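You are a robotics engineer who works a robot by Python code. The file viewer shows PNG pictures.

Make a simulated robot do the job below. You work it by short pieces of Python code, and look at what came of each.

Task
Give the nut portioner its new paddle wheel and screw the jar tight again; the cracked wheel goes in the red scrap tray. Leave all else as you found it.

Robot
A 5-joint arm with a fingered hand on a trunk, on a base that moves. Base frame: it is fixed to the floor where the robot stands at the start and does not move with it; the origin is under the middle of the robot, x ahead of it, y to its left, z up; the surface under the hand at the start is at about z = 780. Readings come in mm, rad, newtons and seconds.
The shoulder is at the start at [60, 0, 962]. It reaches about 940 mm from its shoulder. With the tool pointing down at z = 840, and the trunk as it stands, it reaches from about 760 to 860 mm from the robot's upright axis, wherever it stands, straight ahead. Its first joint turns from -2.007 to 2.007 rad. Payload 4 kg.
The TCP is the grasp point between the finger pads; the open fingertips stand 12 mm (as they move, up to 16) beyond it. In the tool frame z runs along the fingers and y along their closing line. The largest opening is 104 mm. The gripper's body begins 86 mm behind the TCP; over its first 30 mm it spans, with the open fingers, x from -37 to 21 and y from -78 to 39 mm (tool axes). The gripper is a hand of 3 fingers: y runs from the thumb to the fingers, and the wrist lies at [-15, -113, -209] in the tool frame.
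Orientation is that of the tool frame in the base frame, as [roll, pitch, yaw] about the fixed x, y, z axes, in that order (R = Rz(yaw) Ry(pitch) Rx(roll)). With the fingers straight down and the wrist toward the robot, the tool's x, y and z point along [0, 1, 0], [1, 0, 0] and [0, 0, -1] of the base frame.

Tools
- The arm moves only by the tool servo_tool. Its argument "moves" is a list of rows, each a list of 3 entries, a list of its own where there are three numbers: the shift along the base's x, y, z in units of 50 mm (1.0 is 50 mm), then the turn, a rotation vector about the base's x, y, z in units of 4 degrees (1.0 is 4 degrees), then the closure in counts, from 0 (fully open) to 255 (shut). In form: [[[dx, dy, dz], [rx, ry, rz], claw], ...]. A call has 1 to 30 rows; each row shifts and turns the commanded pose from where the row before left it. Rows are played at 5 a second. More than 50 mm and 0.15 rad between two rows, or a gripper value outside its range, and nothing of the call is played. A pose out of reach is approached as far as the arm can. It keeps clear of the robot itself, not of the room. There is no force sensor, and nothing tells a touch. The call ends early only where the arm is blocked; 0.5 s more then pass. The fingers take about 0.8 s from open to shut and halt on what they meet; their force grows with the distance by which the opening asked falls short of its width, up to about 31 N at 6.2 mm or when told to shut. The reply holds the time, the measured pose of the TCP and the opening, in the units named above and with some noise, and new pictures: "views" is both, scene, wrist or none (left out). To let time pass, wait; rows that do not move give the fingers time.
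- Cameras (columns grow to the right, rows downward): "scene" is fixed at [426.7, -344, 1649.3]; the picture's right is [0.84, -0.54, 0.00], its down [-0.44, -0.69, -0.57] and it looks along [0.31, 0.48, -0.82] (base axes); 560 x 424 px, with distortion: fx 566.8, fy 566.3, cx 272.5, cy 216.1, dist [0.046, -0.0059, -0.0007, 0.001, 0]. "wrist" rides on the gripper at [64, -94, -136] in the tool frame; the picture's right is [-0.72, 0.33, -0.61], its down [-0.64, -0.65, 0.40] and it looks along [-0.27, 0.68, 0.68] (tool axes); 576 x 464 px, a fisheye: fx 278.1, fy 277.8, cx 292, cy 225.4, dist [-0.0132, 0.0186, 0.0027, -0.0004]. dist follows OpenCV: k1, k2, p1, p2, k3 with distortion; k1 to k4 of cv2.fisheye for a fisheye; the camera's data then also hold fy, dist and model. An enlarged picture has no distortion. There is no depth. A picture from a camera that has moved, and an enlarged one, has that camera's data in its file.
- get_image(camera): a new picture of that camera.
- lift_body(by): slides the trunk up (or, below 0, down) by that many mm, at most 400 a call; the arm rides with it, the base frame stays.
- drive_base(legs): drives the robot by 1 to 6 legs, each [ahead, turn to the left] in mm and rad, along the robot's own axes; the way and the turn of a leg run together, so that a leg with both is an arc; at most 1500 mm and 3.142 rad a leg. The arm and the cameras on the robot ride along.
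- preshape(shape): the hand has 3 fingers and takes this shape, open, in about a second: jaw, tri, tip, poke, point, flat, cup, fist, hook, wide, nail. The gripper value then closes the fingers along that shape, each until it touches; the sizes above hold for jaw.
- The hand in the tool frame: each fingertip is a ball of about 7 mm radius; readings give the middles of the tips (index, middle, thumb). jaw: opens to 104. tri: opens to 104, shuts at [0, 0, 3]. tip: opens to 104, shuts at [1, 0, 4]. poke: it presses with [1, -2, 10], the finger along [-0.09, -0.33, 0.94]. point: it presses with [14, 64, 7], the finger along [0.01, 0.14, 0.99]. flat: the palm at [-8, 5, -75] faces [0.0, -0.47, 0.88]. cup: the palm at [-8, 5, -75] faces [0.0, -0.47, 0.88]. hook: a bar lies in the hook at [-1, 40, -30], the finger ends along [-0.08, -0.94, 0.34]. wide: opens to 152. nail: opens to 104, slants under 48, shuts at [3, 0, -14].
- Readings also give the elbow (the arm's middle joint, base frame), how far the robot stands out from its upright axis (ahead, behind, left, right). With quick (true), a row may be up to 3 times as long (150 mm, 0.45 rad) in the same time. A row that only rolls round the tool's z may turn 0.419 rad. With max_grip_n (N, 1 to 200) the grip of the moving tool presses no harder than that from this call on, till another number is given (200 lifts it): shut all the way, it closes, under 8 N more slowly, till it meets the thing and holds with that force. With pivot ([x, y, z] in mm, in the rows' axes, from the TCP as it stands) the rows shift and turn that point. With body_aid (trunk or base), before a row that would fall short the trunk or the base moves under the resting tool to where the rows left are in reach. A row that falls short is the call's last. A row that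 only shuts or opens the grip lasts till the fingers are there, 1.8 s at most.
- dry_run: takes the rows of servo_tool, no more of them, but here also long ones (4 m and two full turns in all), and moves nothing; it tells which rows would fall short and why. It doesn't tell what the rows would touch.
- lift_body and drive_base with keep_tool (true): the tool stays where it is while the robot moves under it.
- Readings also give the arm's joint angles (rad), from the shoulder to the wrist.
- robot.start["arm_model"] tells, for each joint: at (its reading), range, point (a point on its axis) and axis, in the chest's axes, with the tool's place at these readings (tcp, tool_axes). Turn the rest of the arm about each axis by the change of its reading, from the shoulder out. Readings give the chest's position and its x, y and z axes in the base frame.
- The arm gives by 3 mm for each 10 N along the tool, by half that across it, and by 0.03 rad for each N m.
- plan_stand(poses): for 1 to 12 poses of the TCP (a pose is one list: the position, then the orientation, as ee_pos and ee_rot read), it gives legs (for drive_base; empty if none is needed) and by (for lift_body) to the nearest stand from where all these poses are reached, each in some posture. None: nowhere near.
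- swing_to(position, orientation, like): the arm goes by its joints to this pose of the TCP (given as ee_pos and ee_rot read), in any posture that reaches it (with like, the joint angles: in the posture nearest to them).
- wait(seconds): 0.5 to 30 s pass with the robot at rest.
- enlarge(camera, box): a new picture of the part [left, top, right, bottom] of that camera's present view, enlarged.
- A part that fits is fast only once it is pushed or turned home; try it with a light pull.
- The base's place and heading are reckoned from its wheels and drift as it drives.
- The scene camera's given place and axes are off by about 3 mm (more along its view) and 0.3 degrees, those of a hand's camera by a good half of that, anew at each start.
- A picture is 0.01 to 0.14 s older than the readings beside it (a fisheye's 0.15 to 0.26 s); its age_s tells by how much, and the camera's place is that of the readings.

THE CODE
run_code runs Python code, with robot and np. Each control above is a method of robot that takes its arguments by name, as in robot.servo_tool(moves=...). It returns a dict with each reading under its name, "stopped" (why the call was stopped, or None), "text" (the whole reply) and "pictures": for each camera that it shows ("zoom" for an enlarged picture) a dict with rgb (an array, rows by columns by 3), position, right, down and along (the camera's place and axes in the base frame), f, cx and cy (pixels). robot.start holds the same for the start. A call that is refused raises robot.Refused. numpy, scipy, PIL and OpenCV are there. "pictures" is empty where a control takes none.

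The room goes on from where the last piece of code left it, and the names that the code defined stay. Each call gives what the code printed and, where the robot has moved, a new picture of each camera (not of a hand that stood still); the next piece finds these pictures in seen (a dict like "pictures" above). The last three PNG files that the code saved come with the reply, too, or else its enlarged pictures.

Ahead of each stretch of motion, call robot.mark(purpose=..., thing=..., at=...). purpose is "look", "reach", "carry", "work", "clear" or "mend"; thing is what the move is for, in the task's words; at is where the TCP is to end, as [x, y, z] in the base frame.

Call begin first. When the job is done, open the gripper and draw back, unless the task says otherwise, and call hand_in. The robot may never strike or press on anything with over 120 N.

Request:
begin()

```text
The code runs in /workdir/runs/start0.
time: 0.0
ee_pos: [684.2, 7.3, 1202.5]
ee_rot: [-3.14, 0.006, 1.567]
grip_width: 103.5
shape: jaw
fingertips: [[7.1, 57.8, 3.3], [-10.3, 59.2, 4.2], [0.4, -58.7, 1.3]]
joint angles: [0.01, 0.506, 0.0, 0.667, 0.0, 1.321, -0.009]
elbow: [255.9, -1.6, 1242.2]
trunk travel left (down, up): [-475.0, 515.0]
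robot x, y, heading: [-2.9, -0.8, 0.003]
stands out: [760.0, 286.0, 326.0, 326.0]
chest position: [-0.6, 2.1, 962.2]
chest axes: [[1.0, 0.0, 0.0], [0.0, 1.0, -0.0001], [0.0, 0.0001, 1.0]]
at 0 s; pictures: scene, wrist
```

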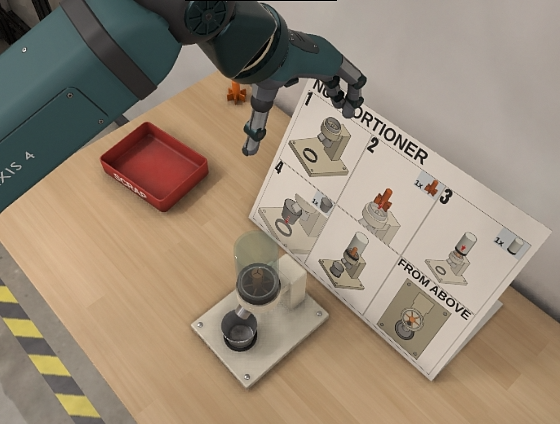

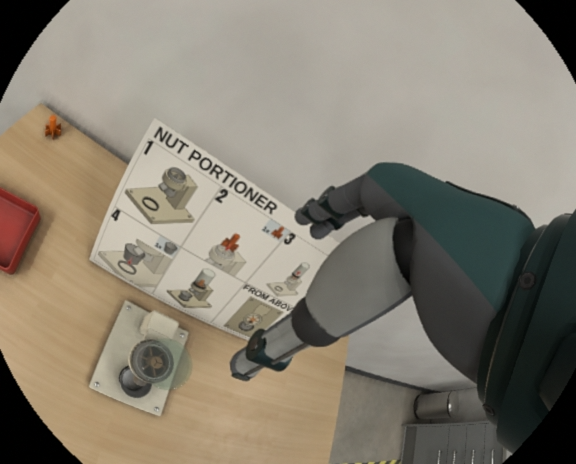

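```python
import json
print(robot.start.keys())
print(robot.start['arm_model'])
for k,v in robot.start['pictures'].items():
    print(k,{a:b for a,b in v.items() if a!='rgb'})
from PIL import Image
def save(p,name):
    Image.fromarray(p['rgb']).save(name)
r=robot.enlarge(camera='scene',box=[180,215,340,395]); save(r['pictures']['zoom'],'a.png'); print({a:b for a,b in r['pictures']['zoom'].items() if a!='rgb'}, r['pictures']['zoom']['rgb'].shape)
r=robot.enlarge(camera='scene',box=[245,70,555,385]); save(r['pictures']['zoom'],'b.png')
r=robot.enlarge(camera='scene',box=[205,65,265,115]); save(r['pictures']['zoom'],'c.png')
```

```text
dict_keys(['stopped', 'text', 'time', 'ee_pos', 'ee_rot', 'grip_width', 'shape', 'fingertips', 'joint angles', 'elbow', 'trunk travel left (down, up)', 'robot x, y, heading', 'stands out', 'chest position', 'chest axes', 'pictures', 'arm_model'])
{'at': [0.011, 0.50684, 0.0, 0.66689, 0.0, 1.32191, -0.00908], 'range': [[-1.95477, 1.95477], [-0.31416, 2.70526], [0.0, 0.0], [0.03491, 2.56563], [0.0, 0.0], [-2.00713, 2.00713], [-3.00197, 3.00197]], 'point': [[60.0, -0.1, -99.9], [60.0, -0.1, 0.1], [109.4, -0.6, 89.1], [257.4, -2.3, 278.6], [347.6, -3.3, 357.0], [569.9, -5.7, 450.2], [612.1, -6.2, 394.3]], 'axis': [[0.0, 0.0001, -1.0], [0.011, 0.9999, 0.0001], [0.0, 0.0, 0.0], [0.011, 0.9999, 0.0001], [0.0, 0.0, 0.0], [0.011, 0.9999, 0.0001], [0.6018, -0.0066, -0.7986]], 'slides': [False, False, False, False, False, False, False], 'tcp': [683.5, 7.8, 240.9], 'tool_axes': [[0.0038, 1.0, -0.0053], [1.0, -0.0038, 0.0], [0.0, -0.0053, -1.0]]}
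scene {'position': array([ 426.7, -344. , 1649.3]), 'right': array([ 0.8427, -0.5384,  0.    ]), 'down': array([-0.4411, -0.6905, -0.5733]), 'along': array([ 0.3086,  0.4831, -0.8194]), 'f': 566.8, 'cx': 272.5, 'cy': 216.1, 'fy': 566.3, 'dist': array([ 0.046 , -0.0059, -0.0007,  0.001 ,  0.    ]), 'model': 'radial', 'age_s': 0.056}
wrist {'position': array([ 588.4,   73.7, 1338.3]), 'right': array([ 0.3224, -0.7187,  0.6161]), 'down': array([-0.656 , -0.6389, -0.4021]), 'along': array([ 0.6825, -0.2745, -0.6774]), 'f': 278.1, 'cx': 292.0, 'cy': 225.4, 'fy': 277.8, 'dist': array([-0.0132,  0.0186,  0.0027, -0.0004]), 'model': 'fisheye', 'age_s': 0.193}
{'position': array([ 426.7, -344. , 1649.3]), 'right': array([ 0.8427, -0.5384,  0.    ]), 'down': array([-0.4411, -0.6905, -0.5733]), 'along': array([ 0.3086,  0.4831, -0.8194]), 'f': 1326.0, 'cx': 309.1, 'cy': 2.5, 'age_s': 0.056} (420, 560, 3)
at 0 s; pictures: a.png, b.png, c.png
```

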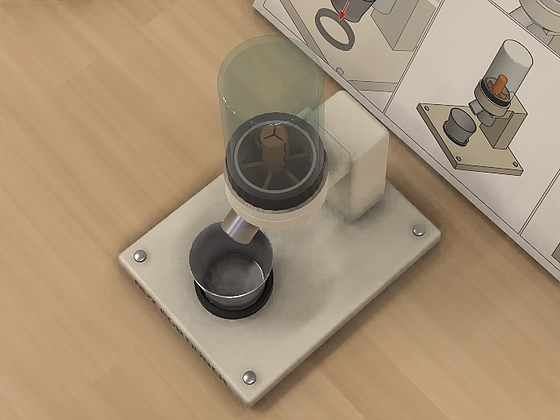

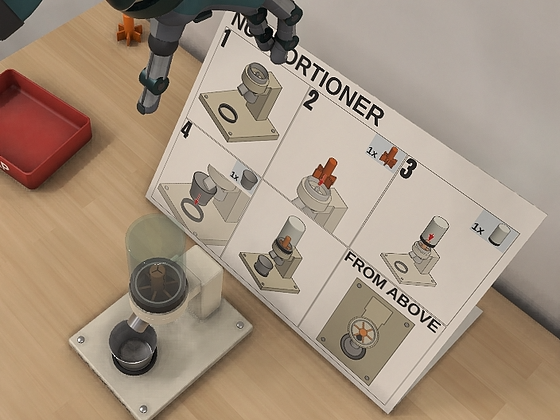

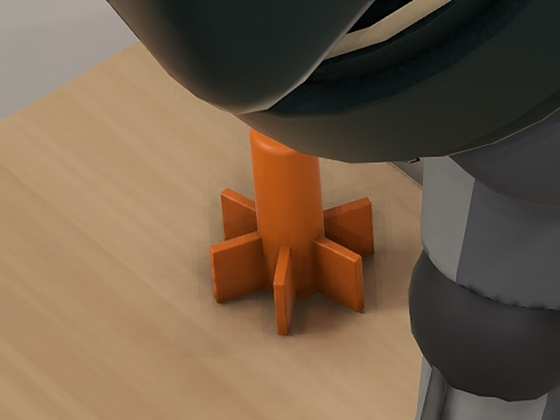

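```python
def Z(cam,box,name):
    r=robot.enlarge(camera=cam,box=box); p=r['pictures']['zoom']; save(p,name); return p
z1=Z('scene',[280,95,365,185],'a.png')
z2=Z('scene',[350,155,450,245],'b.png')
z3=Z('scene',[410,205,530,295],'c.png')
```

```text
at 0 s; pictures: a.png, b.png, c.png
```

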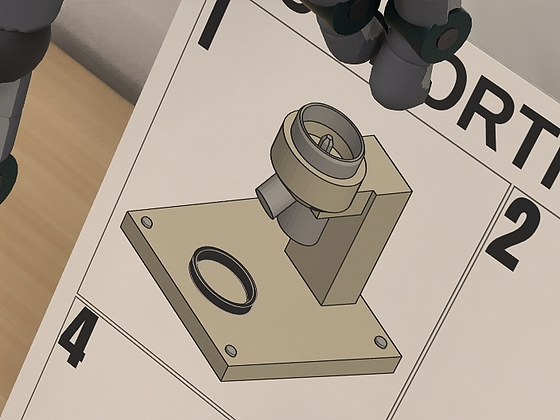

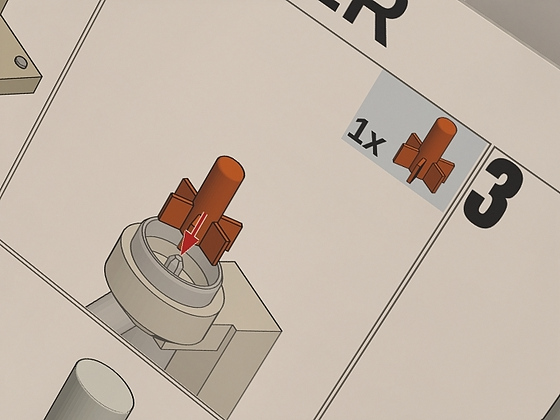

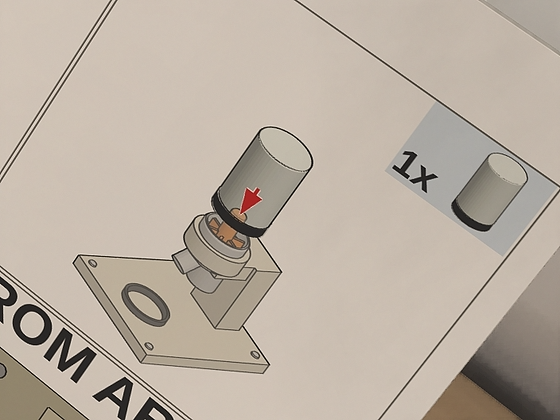

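```python
z1=Z('scene',[365,265,465,370],'a.png')
z2=Z('scene',[305,220,385,300],'b.png')
z3=Z('scene',[210,225,310,325],'c.png')
```

```text
at 0 s; pictures: a.png, b.png, c.png
```

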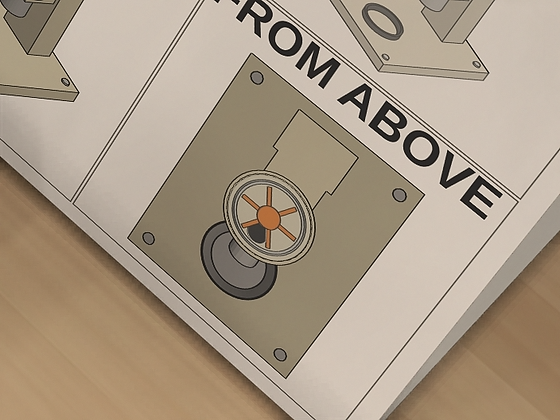

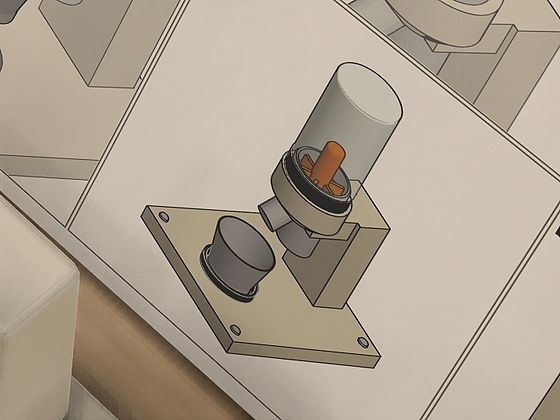

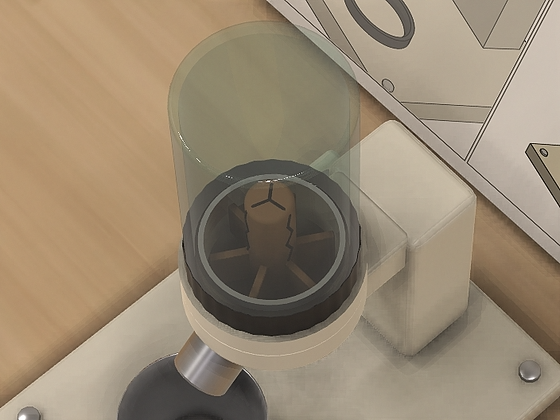

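```python
w1=Z('wrist',[85,295,205,420],'a.png')
w2=Z('wrist',[30,105,80,150],'b.png')
w3=Z('wrist',[90,120,330,340],'c.png')
```

```text
at 0 s; pictures: a.png, b.png, c.png
```

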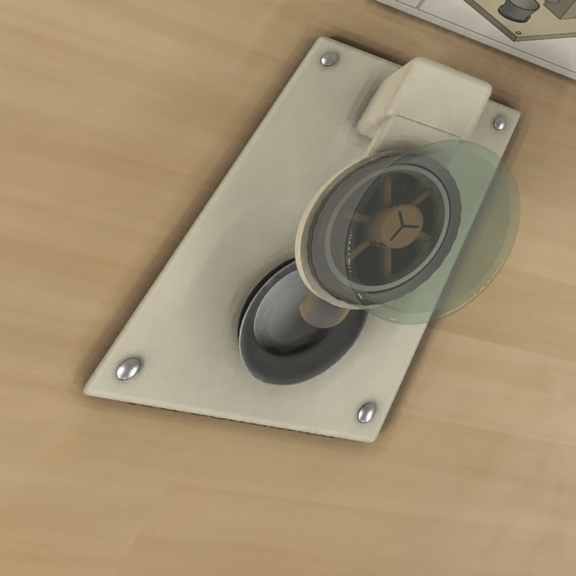

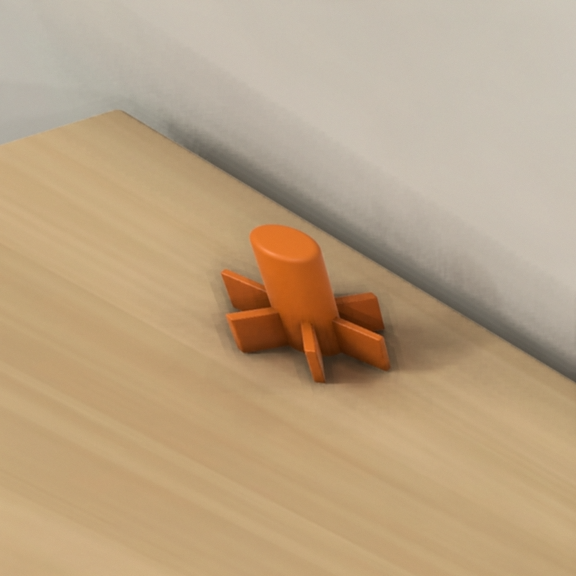

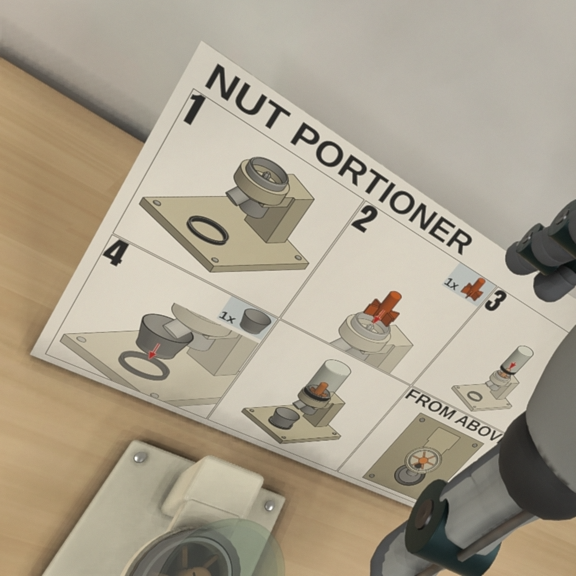

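```python
z1=Z('scene',[320,112,350,142],'a.png')
z2=Z('scene',[360,185,400,230],'b.png')
z3=Z('scene',[395,300,435,340],'c.png')
```

```text
at 0 s; pictures: a.png, b.png, c.png
```

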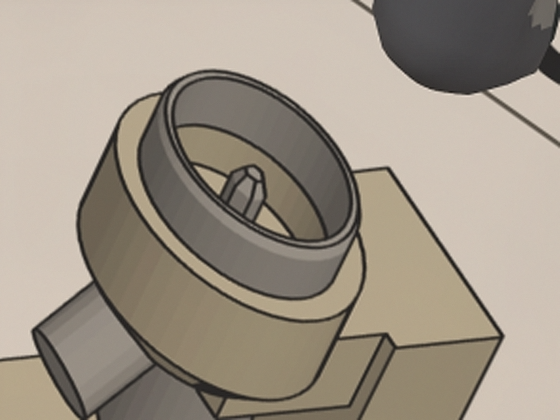

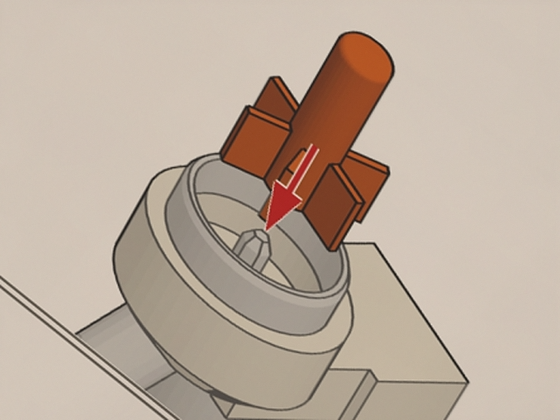

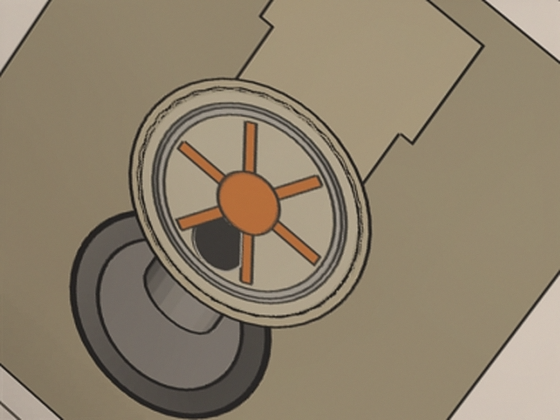

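```python
import cv2
from scipy.spatial.transform import Rotation as Rot
from scipy.optimize import least_squares
from PIL import ImageDraw
def axes(p):
    A=np.array([p['right'],p['down'],p['along']],float)
    u,s,vt=np.linalg.svd(A); return u@vt
def ray(p,uv):
    u,v=uv; fy=p.get('fy',p['f'])
    K=np.array([[p['f'],0,p['cx']],[0,fy,p['cy']],[0,0,1]],float)
    m=p.get('model')
    if m=='fisheye':
        xy=cv2.fisheye.undistortPoints(np.array([[[u,v]]],float),K,np.array(p['dist'],float))[0,0]
    elif m=='radial':
        xy=cv2.undistortPoints(np.array([[[u,v]]],float),K,np.array(p['dist'],float))[0,0]
    else:
        xy=[(u-p['cx'])/p['f'],(v-p['cy'])/fy]
    d=axes(p).T@np.array([xy[0],xy[1],1.]); return np.array(p['position'],float),d/np.linalg.norm(d)
def proj(p,X):
    X=np.atleast_2d(np.array(X,float)); c=(X-np.array(p['position']))@axes(p).T
    fy=p.get('fy',p['f']); K=np.array([[p['f'],0,p['cx']],[0,fy,p['cy']],[0,0,1]],float); m=p.get('model')
    if m=='fisheye':
        r=np.hypot(c[:,0],c[:,1]); th=np.arctan2(r,c[:,2]); k=p['dist']
        td=th*(1+k[0]*th**2+k[1]*th**4+k[2]*th**6+k[3]*th**8)
        return np.c_[p['f']*td*c[:,0]/r+p['cx'],fy*td*c[:,1]/r+p['cy']]
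    if m=='radial':
        return cv2.projectPoints(c,np.zeros(3),np.zeros(3),K,np.array(p['dist'],float))[0][:,0]
    return np.c_[p['f']*c[:,0]/c[:,2]+p['cx'],fy*c[:,1]/c[:,2]+p['cy']]
def onz(p,uv,z):
    o,d=ray(p,uv); return o+d*(z-o[2])/d[2]
def tri(*obs):
    A=np.zeros((3,3));b=np.zeros(3);rs=[ray(p,uv) for p,uv in obs]
    for o,d in rs:
        M=np.eye(3)-np.outer(d,d);A+=M;b+=M@o
    X=np.linalg.solve(A,b)
    return X.round(1),[round(float(np.linalg.norm(np.cross(X-o,d))),1) for o,d in rs]
def circ(c,r,n=90):
    t=np.linspace(0,2*np.pi,n); return np.c_[c[0]+r*np.cos(t),c[1]+r*np.sin(t),np.full(n,c[2])]
def overlay(p,curves,name,scale=2,gain=1.0):
    im=Image.fromarray(np.clip(p['rgb']*gain,0,255).astype(np.uint8)); im=im.resize((im.width*scale,im.height*scale),Image.BICUBIC); d=ImageDraw.Draw(im)
    cols=['red','cyan','yellow','lime','magenta','blue','white']
    for i,c in enumerate(curves):
        uv=(proj(p,c)+0.5)*scale-0.5
        for u,v in uv: d.ellipse([u-1,v-1,u+1,v+1],fill=cols[i%7])
    im.save(name)
np.set_printoptions(suppress=True,precision=2,linewidth=160)
sA=Z('scene',[180,215,340,395],'a.png')
print(tri((sA,(139,256)),(w1,(128,368))))
print(tri((sA,(249,377)),(w1,(366,412))))
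print(tri((sA,(418,230)),(w1,(500,122))))
sJ=Z('scene',[220,228,300,312],'a.png')
wJ=Z('wrist',[120,325,200,400],'b.png')
sW=Z('scene',[205,65,265,115],'c.png')
overlay(sJ,[],'a.png');overlay(wJ,[],'b.png')
print(tri((sW,(283,333)),(w2,(320,381))),tri((sW,(362,311)),(w2,(388,369))),tri((sW,(218,302)),(w2,(243,351))))
```

```text
(array([534.3,  46.4, 786.6]), [0.4, 0.4])
(array([554.3, -69.6, 788.1]), [0.4, 0.4])
(array([710.6, -43.2, 787.6]), [0.2, 0.2])
(array([859.3, 487. , 750.9]), [0.3, 0.3]) (array([882.3, 484.5, 749.2]), [0.5, 0.5]) (array([852.7, 510.8, 746.2]), [0.2, 0.2])
at 0 s; pictures: c.png, a.png, b.png
```

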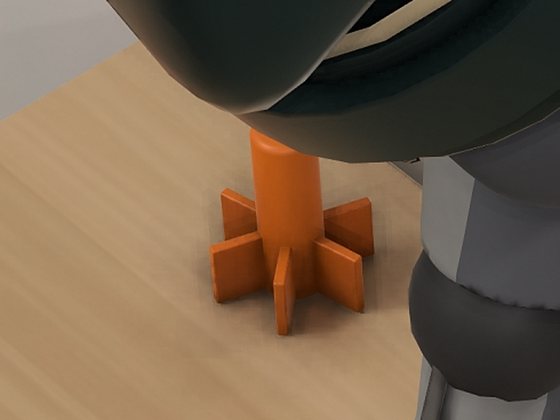

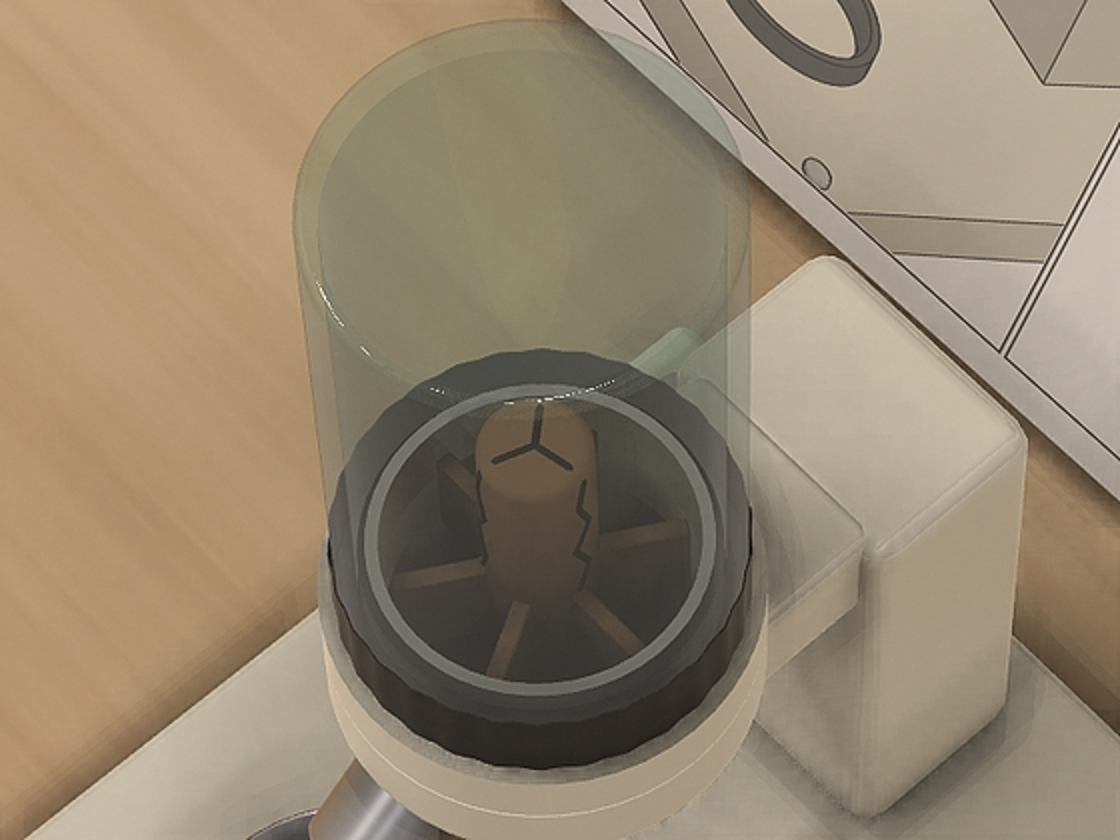

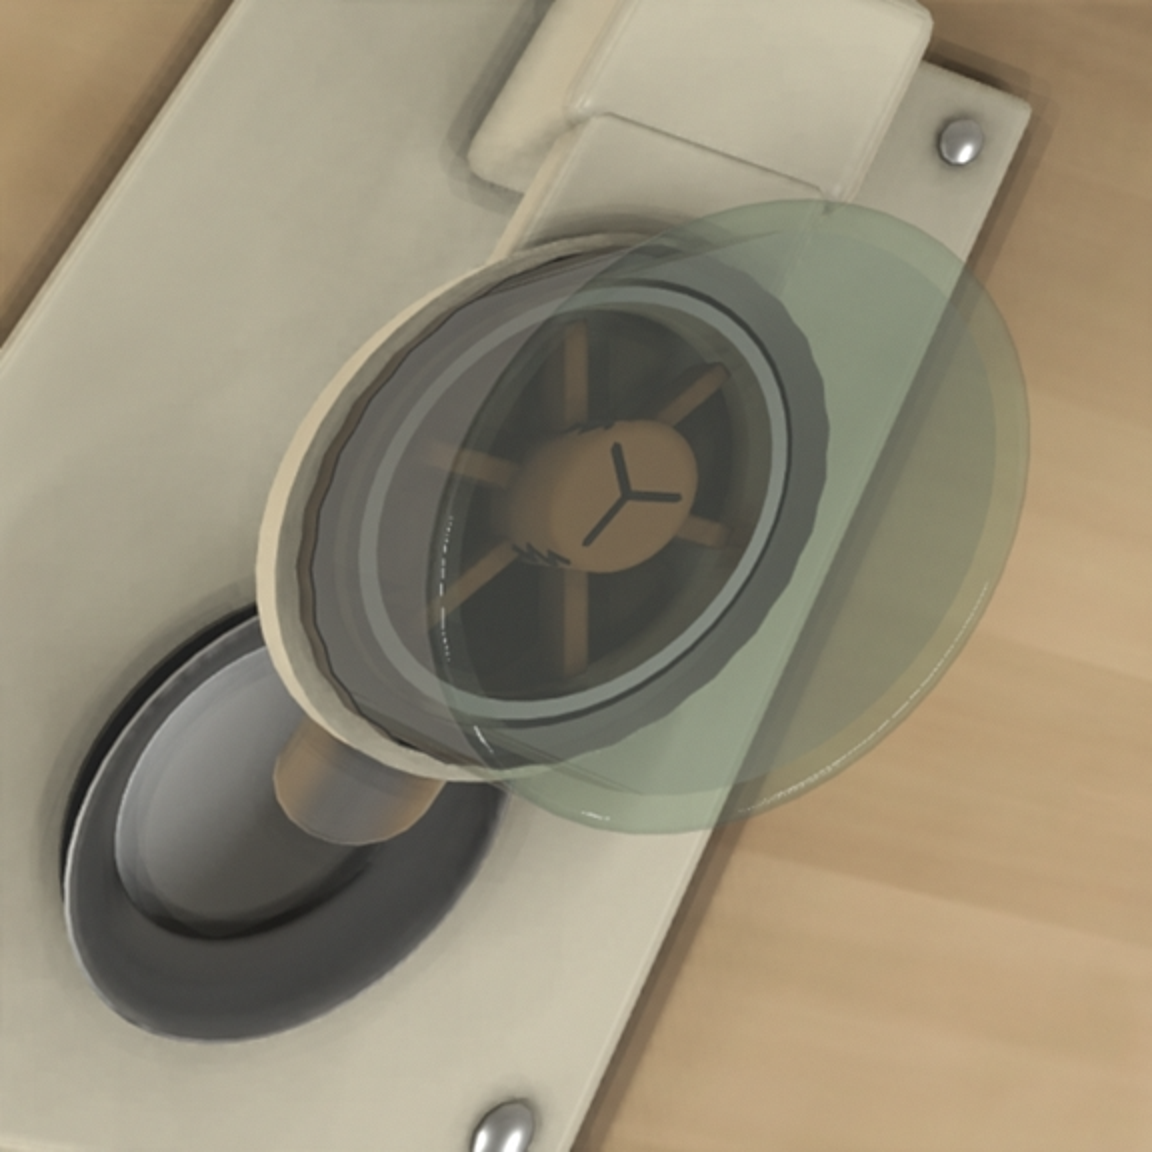

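```python
def h(pts,s=2): return [((u+0.5)/s-0.5,(v+0.5)/s-0.5) for u,v in pts]
def fitc(obs,x0,fixz=None):
    def res(x):
        z=x[2] if fixz is None else fixz
        out=[]
        for p,pts in obs:
            for uv in pts:
                q=onz(p,uv,z); out.append(np.hypot(q[0]-x[0],q[1]-x[1])-x[3])
        return np.array(out)
    s=least_squares(res,x0); 
    if fixz is not None: s.x[2]=fixz
    return s.x.round(1),round(float(np.sqrt(np.mean(s.fun**2))),2)
print('hubtop',tri((sJ,h([(535,446)])[0]),(wJ,h([(628,494)])[0])))
print('neck',fitc([(sJ,h([(540,390),(371,540),(709,540),(540,688),(420,433),(660,433),(420,645),(660,645)])),(wJ,h([(620,292),(780,440),(368,565),(520,710),(720,605),(450,370)]))],[620,0,900,28]))
print('jartop',fitc([(sJ,h([(525,19),(293,215),(750,200),(360,75),(680,65)])),(wJ,h([(820,199),(1029,425),(650,833),(430,590),(920,720),(970,270)]))],[620,0,980,35]))
print('collar top',fitc([(sJ,h([(540,349),(540,725),(400,400),(680,400)])),(wJ,h([(828,430),(780,300),(760,625),(650,725)]))],[620,0,900,35]))
for nm,uv in [('v1',(686,525)),('v2',(398,580))]: print(nm,onz(sJ,h([uv])[0],880))
print(tri((sJ,h([(686,526)])[0]),(wJ,h([(724,370)])[0])))
print('column',tri((sJ,h([(862,532)])[0]),(wJ,h([(826,192)])[0])))
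# board corners
S=robot.start['pictures']['scene'];W=robot.start['pictures']['wrist']
print('board',tri((S,(249,217)),(W,(89,259))))
print('tray',tri((S,(208,164)),(W,(39,211))))
```

```text
hubtop (array([621.6,   1.2, 943.5]), [0.2, 0.2])
neck (array([621.9,   1.4, 916.1,  24.8]), 0.3)
jartop (array([ 621. ,    0.9, 1008.4,   30.5]), 0.43)
collar top (array([621.6,   1.1, 917.7,  30.8]), 0.22)
v1 [651.63   7.94 880.  ]
v2 [609.53  23.58 880.  ]
(array([642.2,  -6.2, 910.8]), [0.3, 0.3])
column (array([672.8,  -8.9, 882.9]), [0.0, 0.0])
board (array([717.7, 195.4, 772.2]), [0.9, 0.9])
tray (array([710.4, 338.1, 789.1]), [0.6, 0.6])
at 0 s; pictures: none, as the robot has not moved
```

```python
for z in (770,780):
    print('z',z)
    for nm,uv in [('edge1',(0,238)),('edge2',(135,423)),('leftedge',(120,118)),('leftedge2',(213,75)),('boardL',(249,217)),('boardR',(433,380)),('back',(510,283)),('back2',(559,318))]:
        print(nm,onz(S,uv,z))
    print('corner w',onz(w2,(121,110),z),onz(w2,(575,380),z),'right edge',onz(W,(347,340),z),onz(W,(330,460),z))
print('plate corners',tri((sA,(248,406)),(w1,(376,442))))
sH=Z('scene',[205,0,375,165],'a.png')
wH=Z('wrist',[215,140,520,400],'b.png')
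sT=Z('scene',[90,110,220,220],'c.png')
overlay(sH,[],'a.png',gain=1.5);overlay(wH,[],'b.png',gain=1.3)
```

```text
z 770
edge1 [311.76 401.22 770.  ]
edge2 [380.09 -33.86 770.  ]
leftedge [620.54 566.91 770.  ]
leftedge2 [855.17 579.23 770.  ]
boardL [719.32 196.61 770.  ]
boardR [ 800.69 -224.79  770.  ]
back [1028.45 -166.77  770.  ]
back2 [1047.44 -256.29  770.  ]
corner w [894.01 597.11 770.  ] [922.12 440.7  770.  ] right edge [ 948.61 -484.56  770.  ] [ 587.25 -556.15  770.  ]
z 780
edge1 [313.06 392.75 780.  ]
edge2 [380.62 -37.39 780.  ]
leftedge [618.33 556.55 780.  ]
leftedge2 [850.29 568.73 780.  ]
boardL [716.   190.46 780.  ]
boardR [ 796.44 -226.15  780.  ]
back [1021.61 -168.78  780.  ]
back2 [1040.38 -257.29  780.  ]
corner w [888.63 587.9  780.  ] [916.24 434.24 780.  ] right edge [ 942.27 -474.74  780.  ] [ 587.27 -545.07  780.  ]
plate corners (array([544.6, -84.6, 783.9]), [0.1, 0.1])
at 0 s; pictures: c.png, a.png, b.png
```

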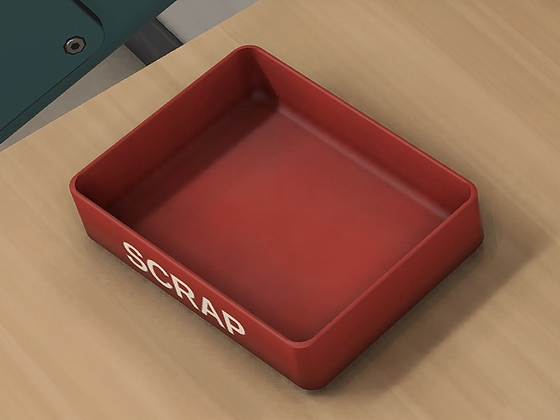

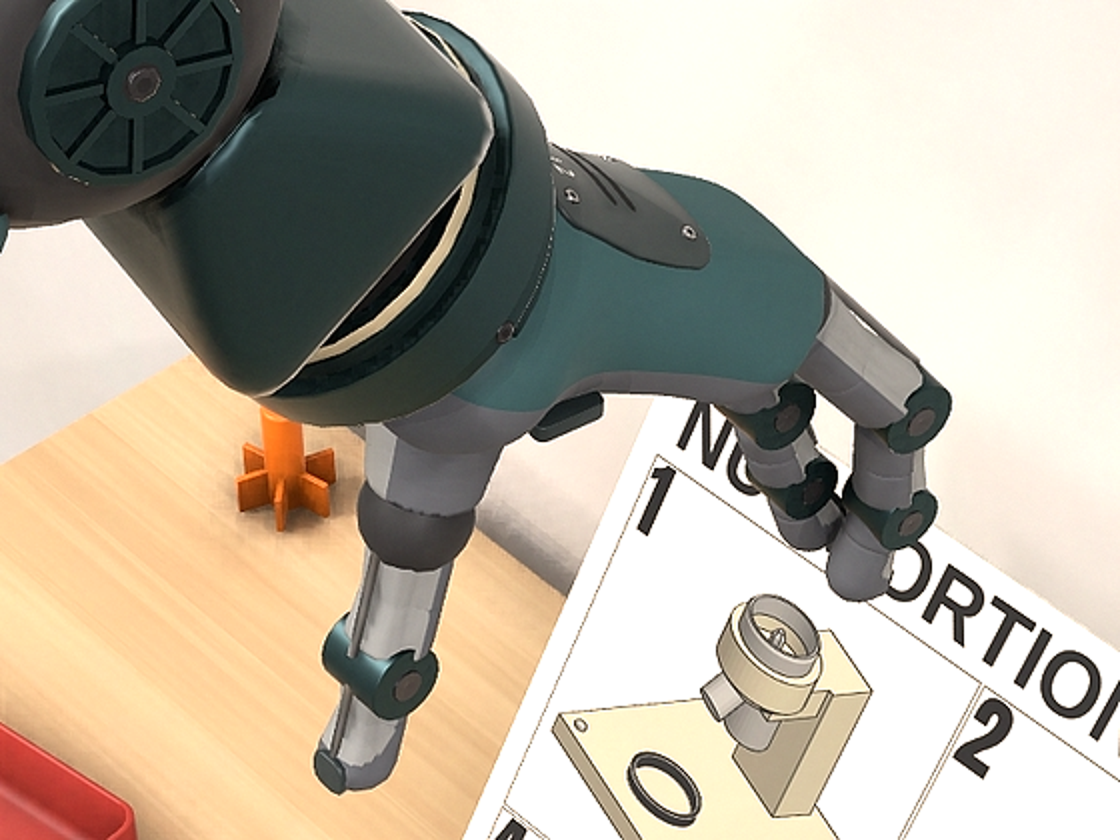

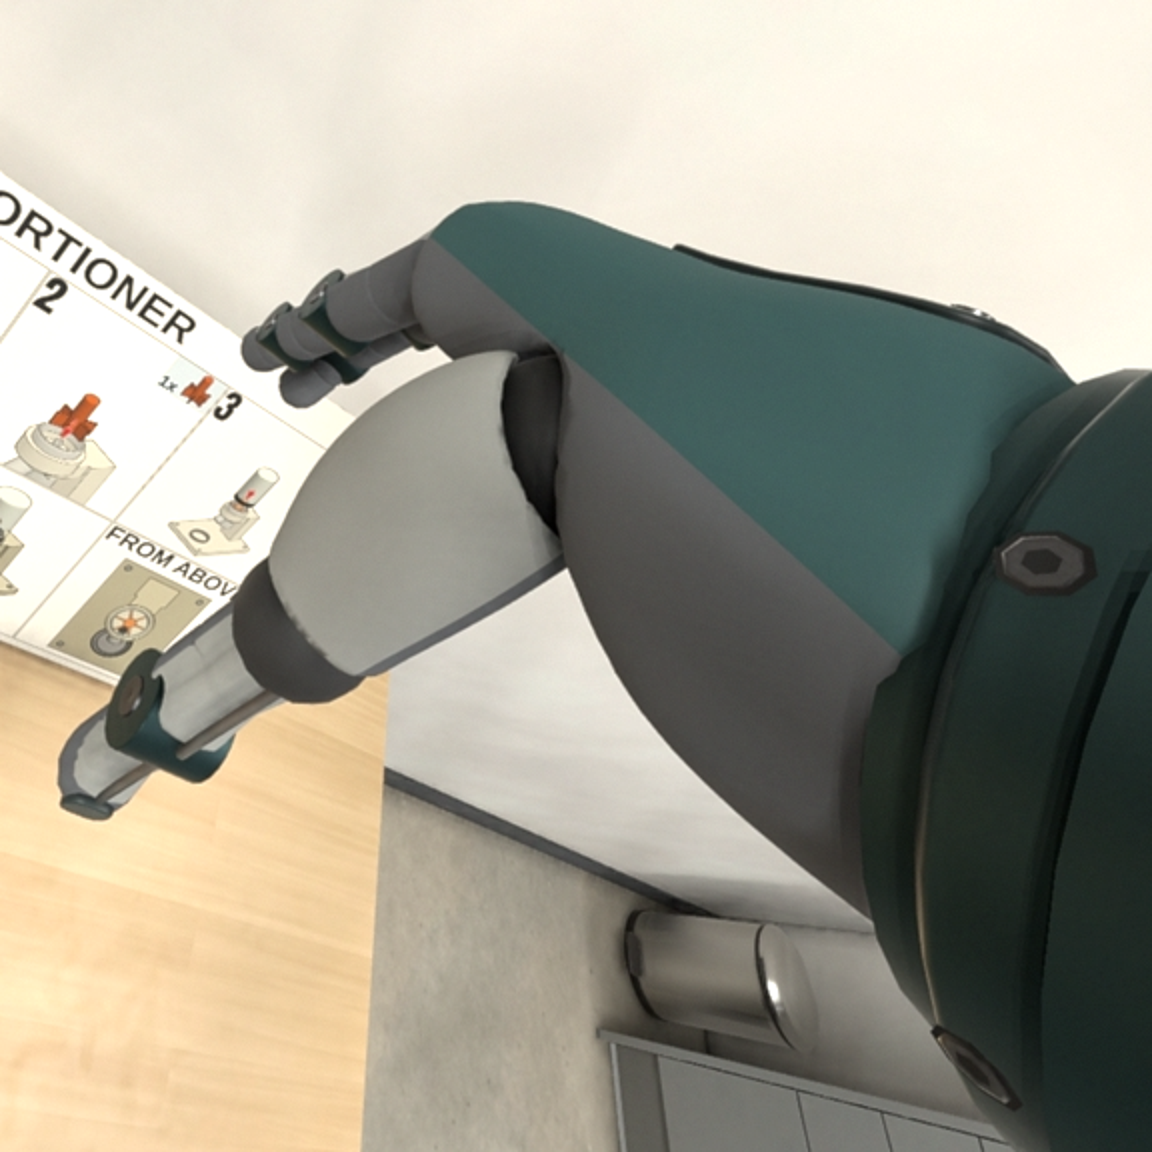

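```python
def Rm(rpy): return Rot.from_euler('xyz',rpy).as_matrix()
R0=Rm(robot.start['ee_rot']);P0=np.array(robot.start['ee_pos'])
def toolplane(p,uv,x):
    o,d=ray(p,uv); o=R0.T@(o-P0); d=R0.T@d; return (o+d*(x-o[0])/d[0]).round(0)
for nm,uv,x in [('th tip',(355,760),0),('th IP',(407,686),-9),('th MCP',(416,520),2),('th base',(440,420),4),('mid tip',(858,572),-10),('mid DIP',(910,524),-19),('mid PIP',(924,419),-21),('mid MCP',(815,335),-14)]:
    print(nm,toolplane(sH,h([uv])[0],x))
for nm,uv,x in [('th tip',(97,775),0),('th IP',(130,698),10),('th MCP',(300,630),2),('th base',(560,440),6),('idx tip',(262,350),7),('idx dip',(275,322),15),('idx pip',(322,292),16)]:
    print(nm,toolplane(wH,h([uv])[0],x))
AM=robot.start['arm_model']
JP=np.array(AM['point']);JA=np.array(AM['axis']);Q0=np.array(AM['at']);TCP0=np.array(AM['tcp']);TA=np.array(AM['tool_axes']).T
u,s,vt=np.linalg.svd(TA);TA=u@vt
act=[0,1,3,5,6]
def fk(q):
    p=TCP0.copy();R=TA.copy()
    for j in act[::-1]:
        a=JA[j]/np.linalg.norm(JA[j]);M=Rot.from_rotvec(a*(q[j]-Q0[j])).as_matrix()
        p=JP[j]+M@(p-JP[j]);R=M@R
    return p,R
a_t=TA.T@JA[6];a_t/=np.linalg.norm(a_t);print('roll axis tool',a_t.round(4).tolist(),np.degrees(np.arccos(a_t[2])),'pt',TA.T@(JP[6]-TCP0),'wrist',TA.T@(JP[5]-TCP0))
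print(fk(np.array(robot.start['joint angles'])))
for uv in [(70,184),(245,44),(478,186),(305,346)]: print(onz(sT,uv,805))
print(onz(sT,(312,391),772),onz(sT,(484,243),772))
```

```text
th tip [  0. -61.   5.]
th IP [ -9. -54. -21.]
th MCP [  2. -44. -52.]
th base [  4. -37. -72.]
mid tip [-10.  61.   7.]
mid DIP [-19.  65. -12.]
mid PIP [-21.  62. -44.]
mid MCP [-14.  37. -72.]
th tip [  0. -63.   0.]
th IP [ 10. -56. -21.]
th MCP [  2. -43. -51.]
th base [  6. -27. -97.]
idx tip [ 7. 55. -1.]
idx dip [ 15.  46. -20.]
idx pip [ 16.  42. -40.]
roll axis tool [-0.0001, 0.6018, 0.7986] 37.0005076301152 pt [ -15.08  -71.34 -153.32] wrist [ -15.04 -113.55 -209.22]
(array([683.48,   8.43, 241.48]), array([[ 0.  ,  1.  ,  0.  ],
       [ 1.  , -0.  , -0.01],
       [-0.01,  0.  , -1.  ]]))
[535.27 451.52 805.  ]
[653.47 493.56 805.  ]
[710.71 337.85 805.  ]
[590.85 293.53 805.  ]
[587.85 291.48 772.  ] [705.6  328.53 772.  ]
at 0 s; pictures: none, as the robot has not moved
```

```python
def ang(c,p): return np.degrees(np.arctan2(p[1]-c[1],p[0]-c[0]))
c=np.array([621.7,1.3])
for z in (905,910):
    print([ (round(ang(c,onz(wJ,uv,z))%60,1), round(np.linalg.norm(onz(wJ,uv,z)[:2]-c),1)) for uv in h([(576,325),(724,370),(725,535),(574,672),(440,610),(425,452)])])
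sW=Z('scene',[221,76,253,108],'a.png'); wW=Z('wrist',[39,112,67,140],'b.png')
overlay(sW,[],'a.png');overlay(wW,[],'b.png')
```

```text
[(np.float64(37.7), np.float64(21.5)), (np.float64(37.8), np.float64(22.7)), (np.float64(40.3), np.float64(22.6)), (np.float64(41.1), np.float64(22.6)), (np.float64(43.3), np.float64(18.4)), (np.float64(40.5), np.float64(20.0))]
[(np.float64(40.0), np.float64(21.5)), (np.float64(39.5), np.float64(21.7)), (np.float64(39.6), np.float64(21.5)), (np.float64(38.8), np.float64(22.1)), (np.float64(41.2), np.float64(18.8)), (np.float64(41.2), np.float64(20.7))]
at 0 s; pictures: a.png, b.png
```

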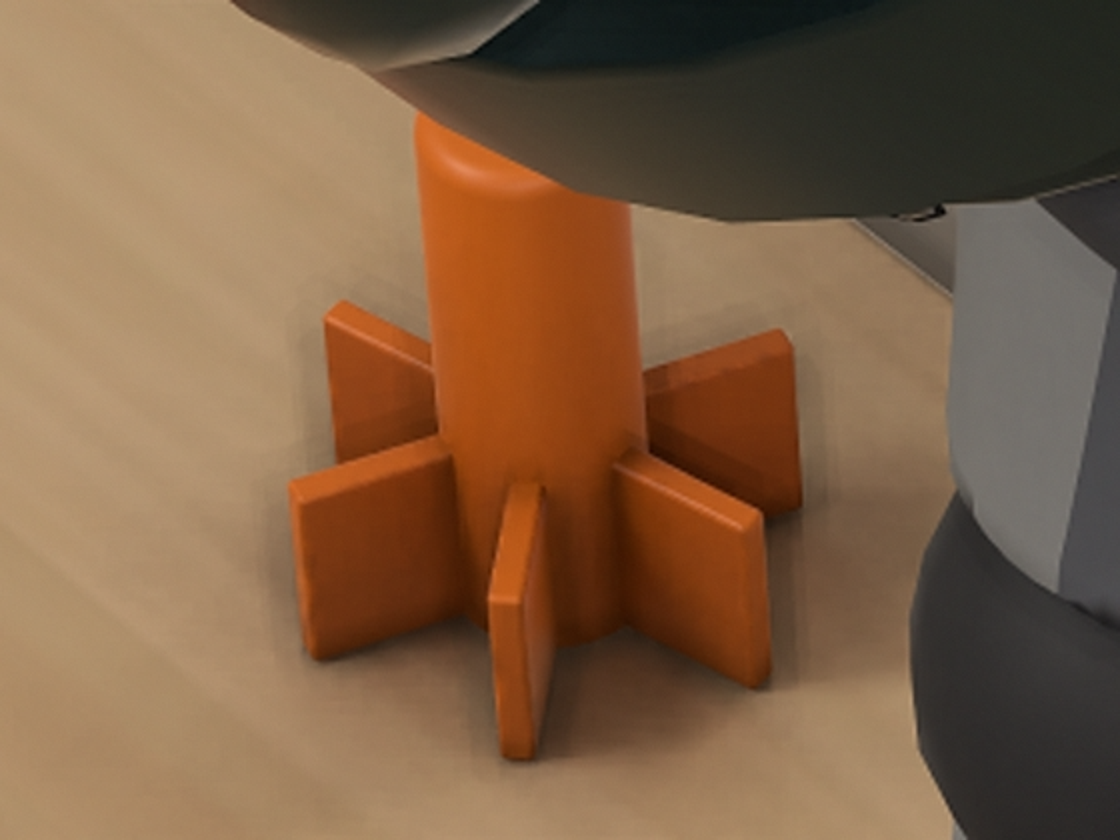

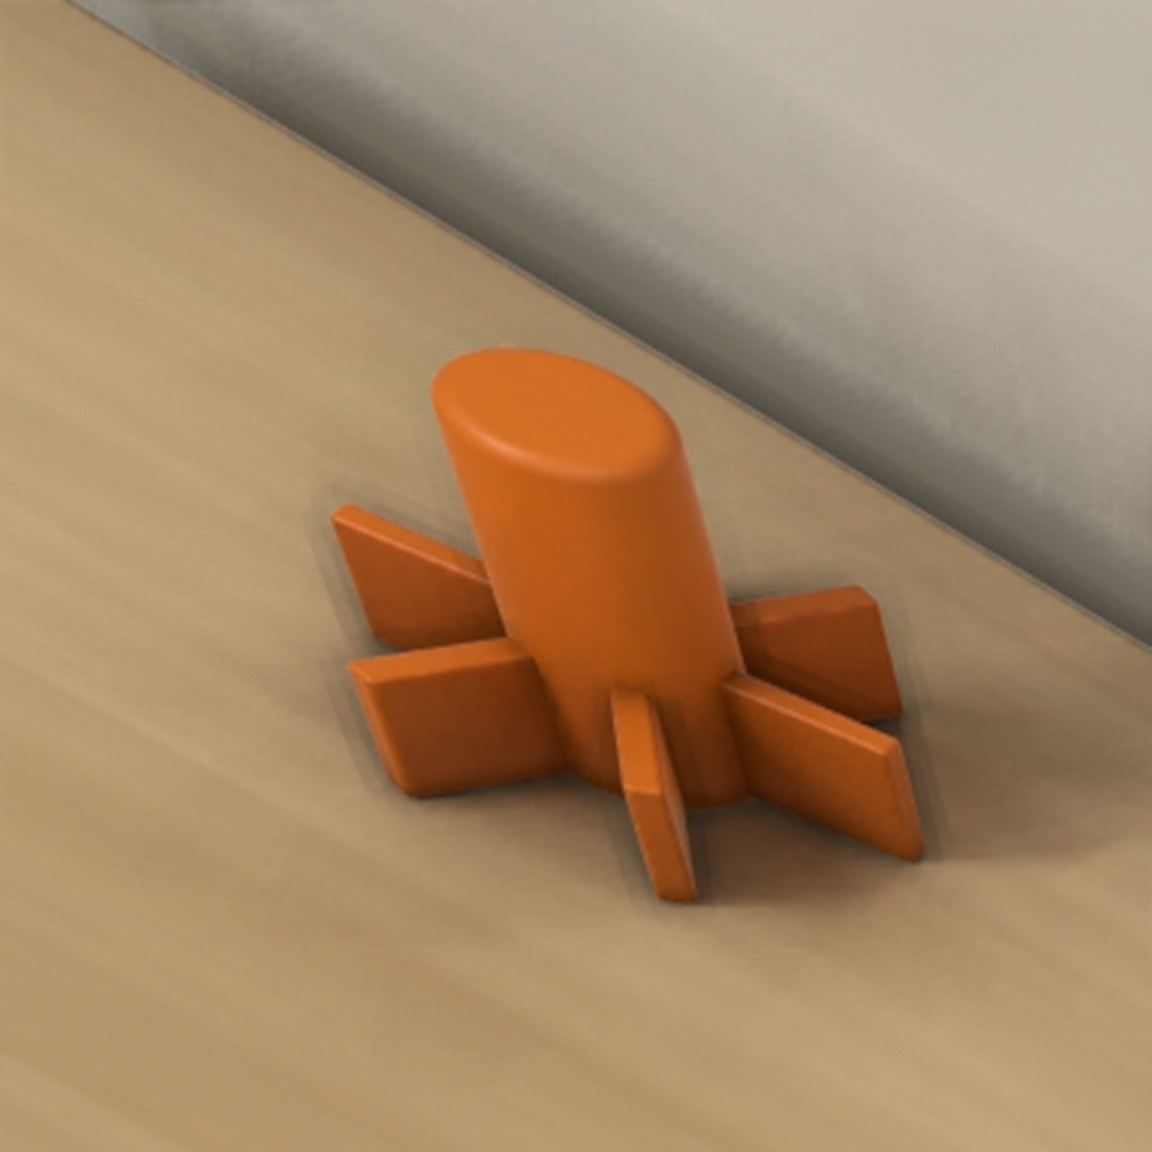

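```python
def fitwheel(obs,x0,fix={}):
    # x: cx,cy,z0,phi,R,hv,H ; obs: (pic,[(k,level,uv)])
    def pt(x,k,l):
        if l=='hub': return np.array([x[0],x[1],x[2]+x[6]])
        a=np.radians(x[3]+60*k); return np.array([x[0]+x[4]*np.cos(a),x[1]+x[4]*np.sin(a),x[2]+(x[5] if l=='t' else 0)])
    def res(x):
        o=[]
        for p,L in obs:
            for k,l,uv in L:
                O,d=ray(p,uv); o+=list(np.cross(pt(x,k,l)-O,d))
        for i,v in fix.items(): o.append(10*(x[i]-v))
        return np.array(o)
    s=least_squares(res,x0); return s.x.round(2),np.sqrt(np.mean(s.fun**2)).round(2)
H=lambda u,v:h([(u,v)])[0]
oS=(sW,[(0,'t',H(787,336)),(-1,'t',H(753,519)),(-2,'t',H(507,600)),(-3,'t',H(296,490)),(-4,'t',H(334,310)),(-1,'b',H(760,683)),(-2,'b',H(517,758)),(-3,'b',H(312,652))])
oW=(wW,[(0,'t',H(868,594)),(-1,'t',H(889,745)),(-2,'t',H(643,793)),(-3,'t',H(360,671)),(-4,'t',H(340,513)),(-1,'b',H(917,855)),(-2,'b',H(679,901)),(-3,'b',H(404,788)),(0,'hub',H(556,412))])
x0=[850,480,772,-10,22,20,55]
print(fitwheel([oS,oW],x0))
print(fitwheel([oS],x0,{2:772,6:55}))
print(fitwheel([oW],x0,{2:772}))
def down(b,lean=0): # tool down, wrist toward bearing b (deg)
    return Rot.from_euler('z',b,degrees=True).as_matrix()@Rot.from_euler('y',-lean,degrees=True).as_matrix()@np.array([[0,1,0],[1,0,0],[0,0,-1.]])
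def rpy(R): return Rot.from_matrix(R).as_euler('xyz').tolist()
for b in (9,20,30):
    try:
        r=robot.plan_stand(poses=[[850,485,815]+rpy(down(b))]); print(b,r['text'])
    except Exception as e: print(e)
```

```text
(array([873.07, 504.61, 750.46,  -8.08,  22.74,  18.47,  52.2 ]), np.float64(0.26))
(array([861.93, 484.05, 772.  ,  -8.04,  21.89,  18.01,  55.  ]), np.float64(0.08))
(array([863.03, 489.02, 772.  ,  -8.04,  22.2 ,  17.82,  49.88]), np.float64(0.11))
9 legs: None
by: None
20 legs: [[0.0, 1.25], [237.2, 0.0], [0.0, -1.25]]
by: 0.0
30 legs: [[0.0, 0.588], [270.4, 0.0], [0.0, -0.588]]
by: 100.0
at 0 s; pictures: scene, wrist
```

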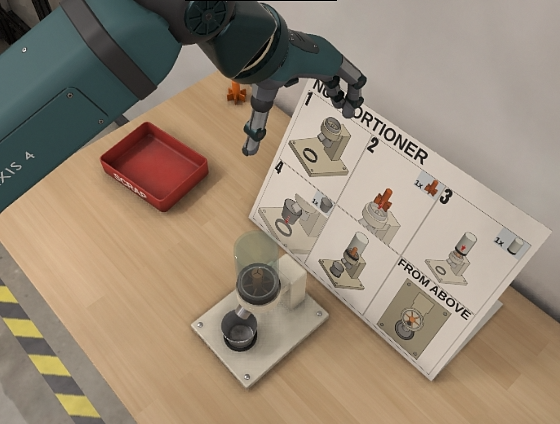

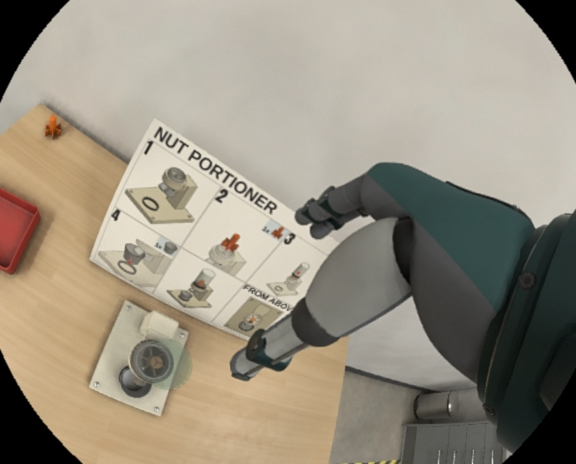

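```python
def stand(legs):
    x=y=t=0
    for a,b in legs:
        x+=a*np.cos(t+b/2);y+=a*np.sin(t+b/2);t+=b
    return np.array([x,y,np.degrees(t)])
for b in (10,12.5,15,17.5,20,25,30,35,40):
    r=robot.plan_stand(poses=[[862,487,812]+rpy(down(b))])
    if r['legs'] is None: print(b,None); continue
    s=stand(r['legs']);print(b,r['legs'],r['by'],s,'edge dist',370-0.988*s[0]-0.155*s[1])
for x in (900,950,1000,1050,1100,1200):
    r=robot.plan_stand(poses=[[x,15,900]+rpy(down(0))]); print(x,r['text'].replace('\n',' '))
```

```text
10 None
12.5 None
15 None
17.5 [[0.0, 1.25], [237.2, 0.0], [0.0, -1.25]] 0.0 [ 74.79 225.1    0.  ] edge dist 261.2127006969367
20 None
25 [[0.0, 0.588], [270.4, 0.0], [0.0, 0.459]] 100.0 [224.99 149.99  59.99] edge dist 124.46454755356129
30 [[0.0, 0.588], [270.4, 0.0], [0.0, -0.588]] 100.0 [224.99 149.99   0.  ] edge dist 124.46454755356129
35 [[0.0, 0.244], [309.2, 0.0], [0.0, 0.279]] 100.0 [300.04  74.7   29.97] edge dist 61.98093259441862
40 [[0.0, 0.244], [309.2, 0.0], [0.0, -0.506]] 100.0 [300.04  74.7  -15.01] edge dist 61.98093259441862
900 legs: [[225.0, 0.0]] by: 100.0
950 legs: [[225.0, 0.0]] by: 100.0
1000 legs: [[300.0, 0.0]] by: 100.0
1050 legs: [[375.0, 0.0]] by: 100.0
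1100 legs: [[375.0, 0.0]] by: 100.0
1200 legs: [[375.0, 0.0]] by: 100.0
at 0 s; pictures: scene, wrist
```

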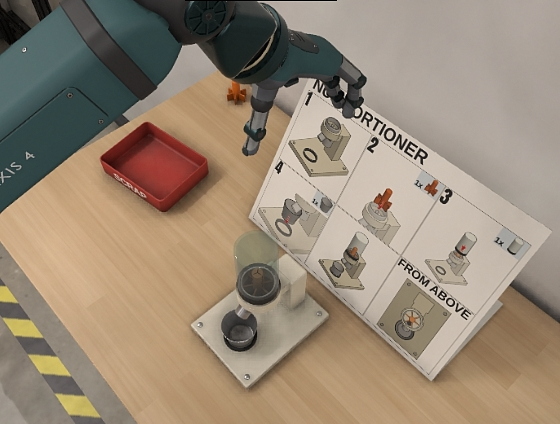

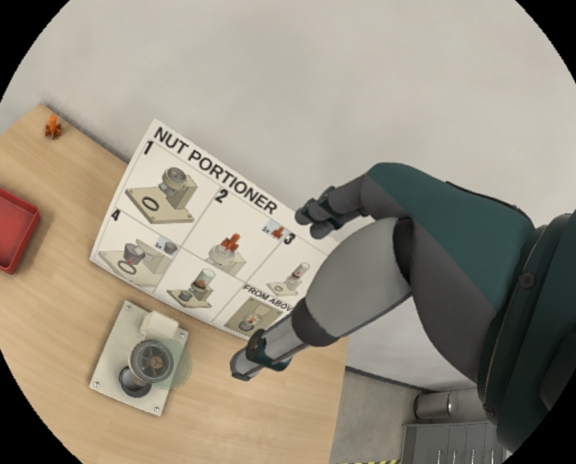

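```python
r=robot.get_image(camera='scene'); print(r.keys(), r['text'])
def Zavg(cam,box,n=4):
    ps=[robot.enlarge(camera=cam,box=box)['pictures']['zoom'] for _ in range(n)]
    p=dict(ps[0]); p['rgb']=np.mean([q['rgb'] for q in ps],0)
    for k in ('position','right','down','along'): p[k]=np.mean([q[k] for q in ps],0)
    return p
CB=[224,256,296,312]
col0=Zavg('scene',CB); top0=Zavg('scene',[222,222,294,278])
overlay(col0,[],'a.png',gain=1.8)
SH=np.array([60.,0.])   # shoulder axis in base frame
WR=TA.T@(JP[5]-TCP0); AX=a_t
from scipy.optimize import brentq
def Rof(psi,th,lean=0):
    return Rot.from_euler('z',psi,degrees=True).as_matrix()@Rot.from_euler('y',-lean,degrees=True).as_matrix()@Rot.from_euler('x',th,degrees=True).as_matrix()@np.array([[0,1,0],[1,0,0],[0,0,-1.]])
def pose(pt,th=0,lean=0,off=(0,0,0),sh=None):
    "reachable pose which has tool point off at pt, leaned by th about the closing line"
    sh=SH if sh is None else sh; pt=np.array(pt,float); off=np.array(off,float)
    b=np.degrees(np.arctan2(pt[1]-sh[1],pt[0]-sh[0]))
    def f(psi):
        R=Rof(psi,th,lean); w=pt+R@(WR-off); a=R@AX; d=w[:2]-sh
        return d[0]*a[1]-d[1]*a[0]
    psi=brentq(f,b-80,b+80); R=Rof(psi,th,lean)
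    return pt-R@off,R,psi
CMD={'p':np.array([683.8,7.6,1202.7]),'R':pose([683.8,7.6,1202.7])[1],'c':0}
print(rpy(CMD['R']),robot.start['ee_rot'])
def rows_of(way,start=None):
    p,R=(CMD['p'],CMD['R']) if start is None else start; rows=[]
    for q,Q,c in way:
        rv=Rot.from_matrix(Q@R.T).as_rotvec()
        rows.append([((q-p)/50).tolist(),(np.degrees(rv)/4).tolist(),int(round(c))]); p,R=q,Q
    return rows
def ease(n,k=0.6):
    t=np.arange(1,n+1)/n; return (1-k)*t+k*(1-np.cos(np.pi*t))/2
def cw(w): return 255*(1-w/104)
OFF=np.array([-1.2,-0.5,3.5]); JC=np.array([621.7,1.3])
def lim(rows): return max(np.linalg.norm(r[0])*50 for r in rows),max(np.radians(np.linalg.norm(r[1])*4) for r in rows)
a0=np.array([683.8,7.6,1202.7])+CMD['R']@OFF; a1=np.array([*JC,1060])
way=[(*pose(a0+(a1-a0)*s,42*s,off=OFF)[:2],0) for s in ease(11,0.3)]
way+=[(*pose([*JC,992],42,off=OFF)[:2],0)]
way+=[(*pose([*JC,992],th,off=OFF)[:2],0) for th in np.linspace(42,-42,17)[1:]]
print([round(pose([*JC,992],th,off=OFF)[2],1) for th in (42,20,0,-20,-42)])
print(robot.dry_run(moves=rows_of(way))['text'])
```

```text
dict_keys(['stopped', 'text', 'taken', 'pictures']) taken
[3.141592653589793, 0.0, 1.5589767511671564] [-3.14, 0.006, 1.567]
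[-45.5, -27.5, -1.3, 25.3, 44.2]
every row is in reach
fingertips at the last pose, as now bent (base frame): [[659.0, 47.0, 987.0], [669.0, 38.0, 998.0], [579.0, -38.0, 993.0]]
at 0 s; pictures: scene, wrist, a.png
```

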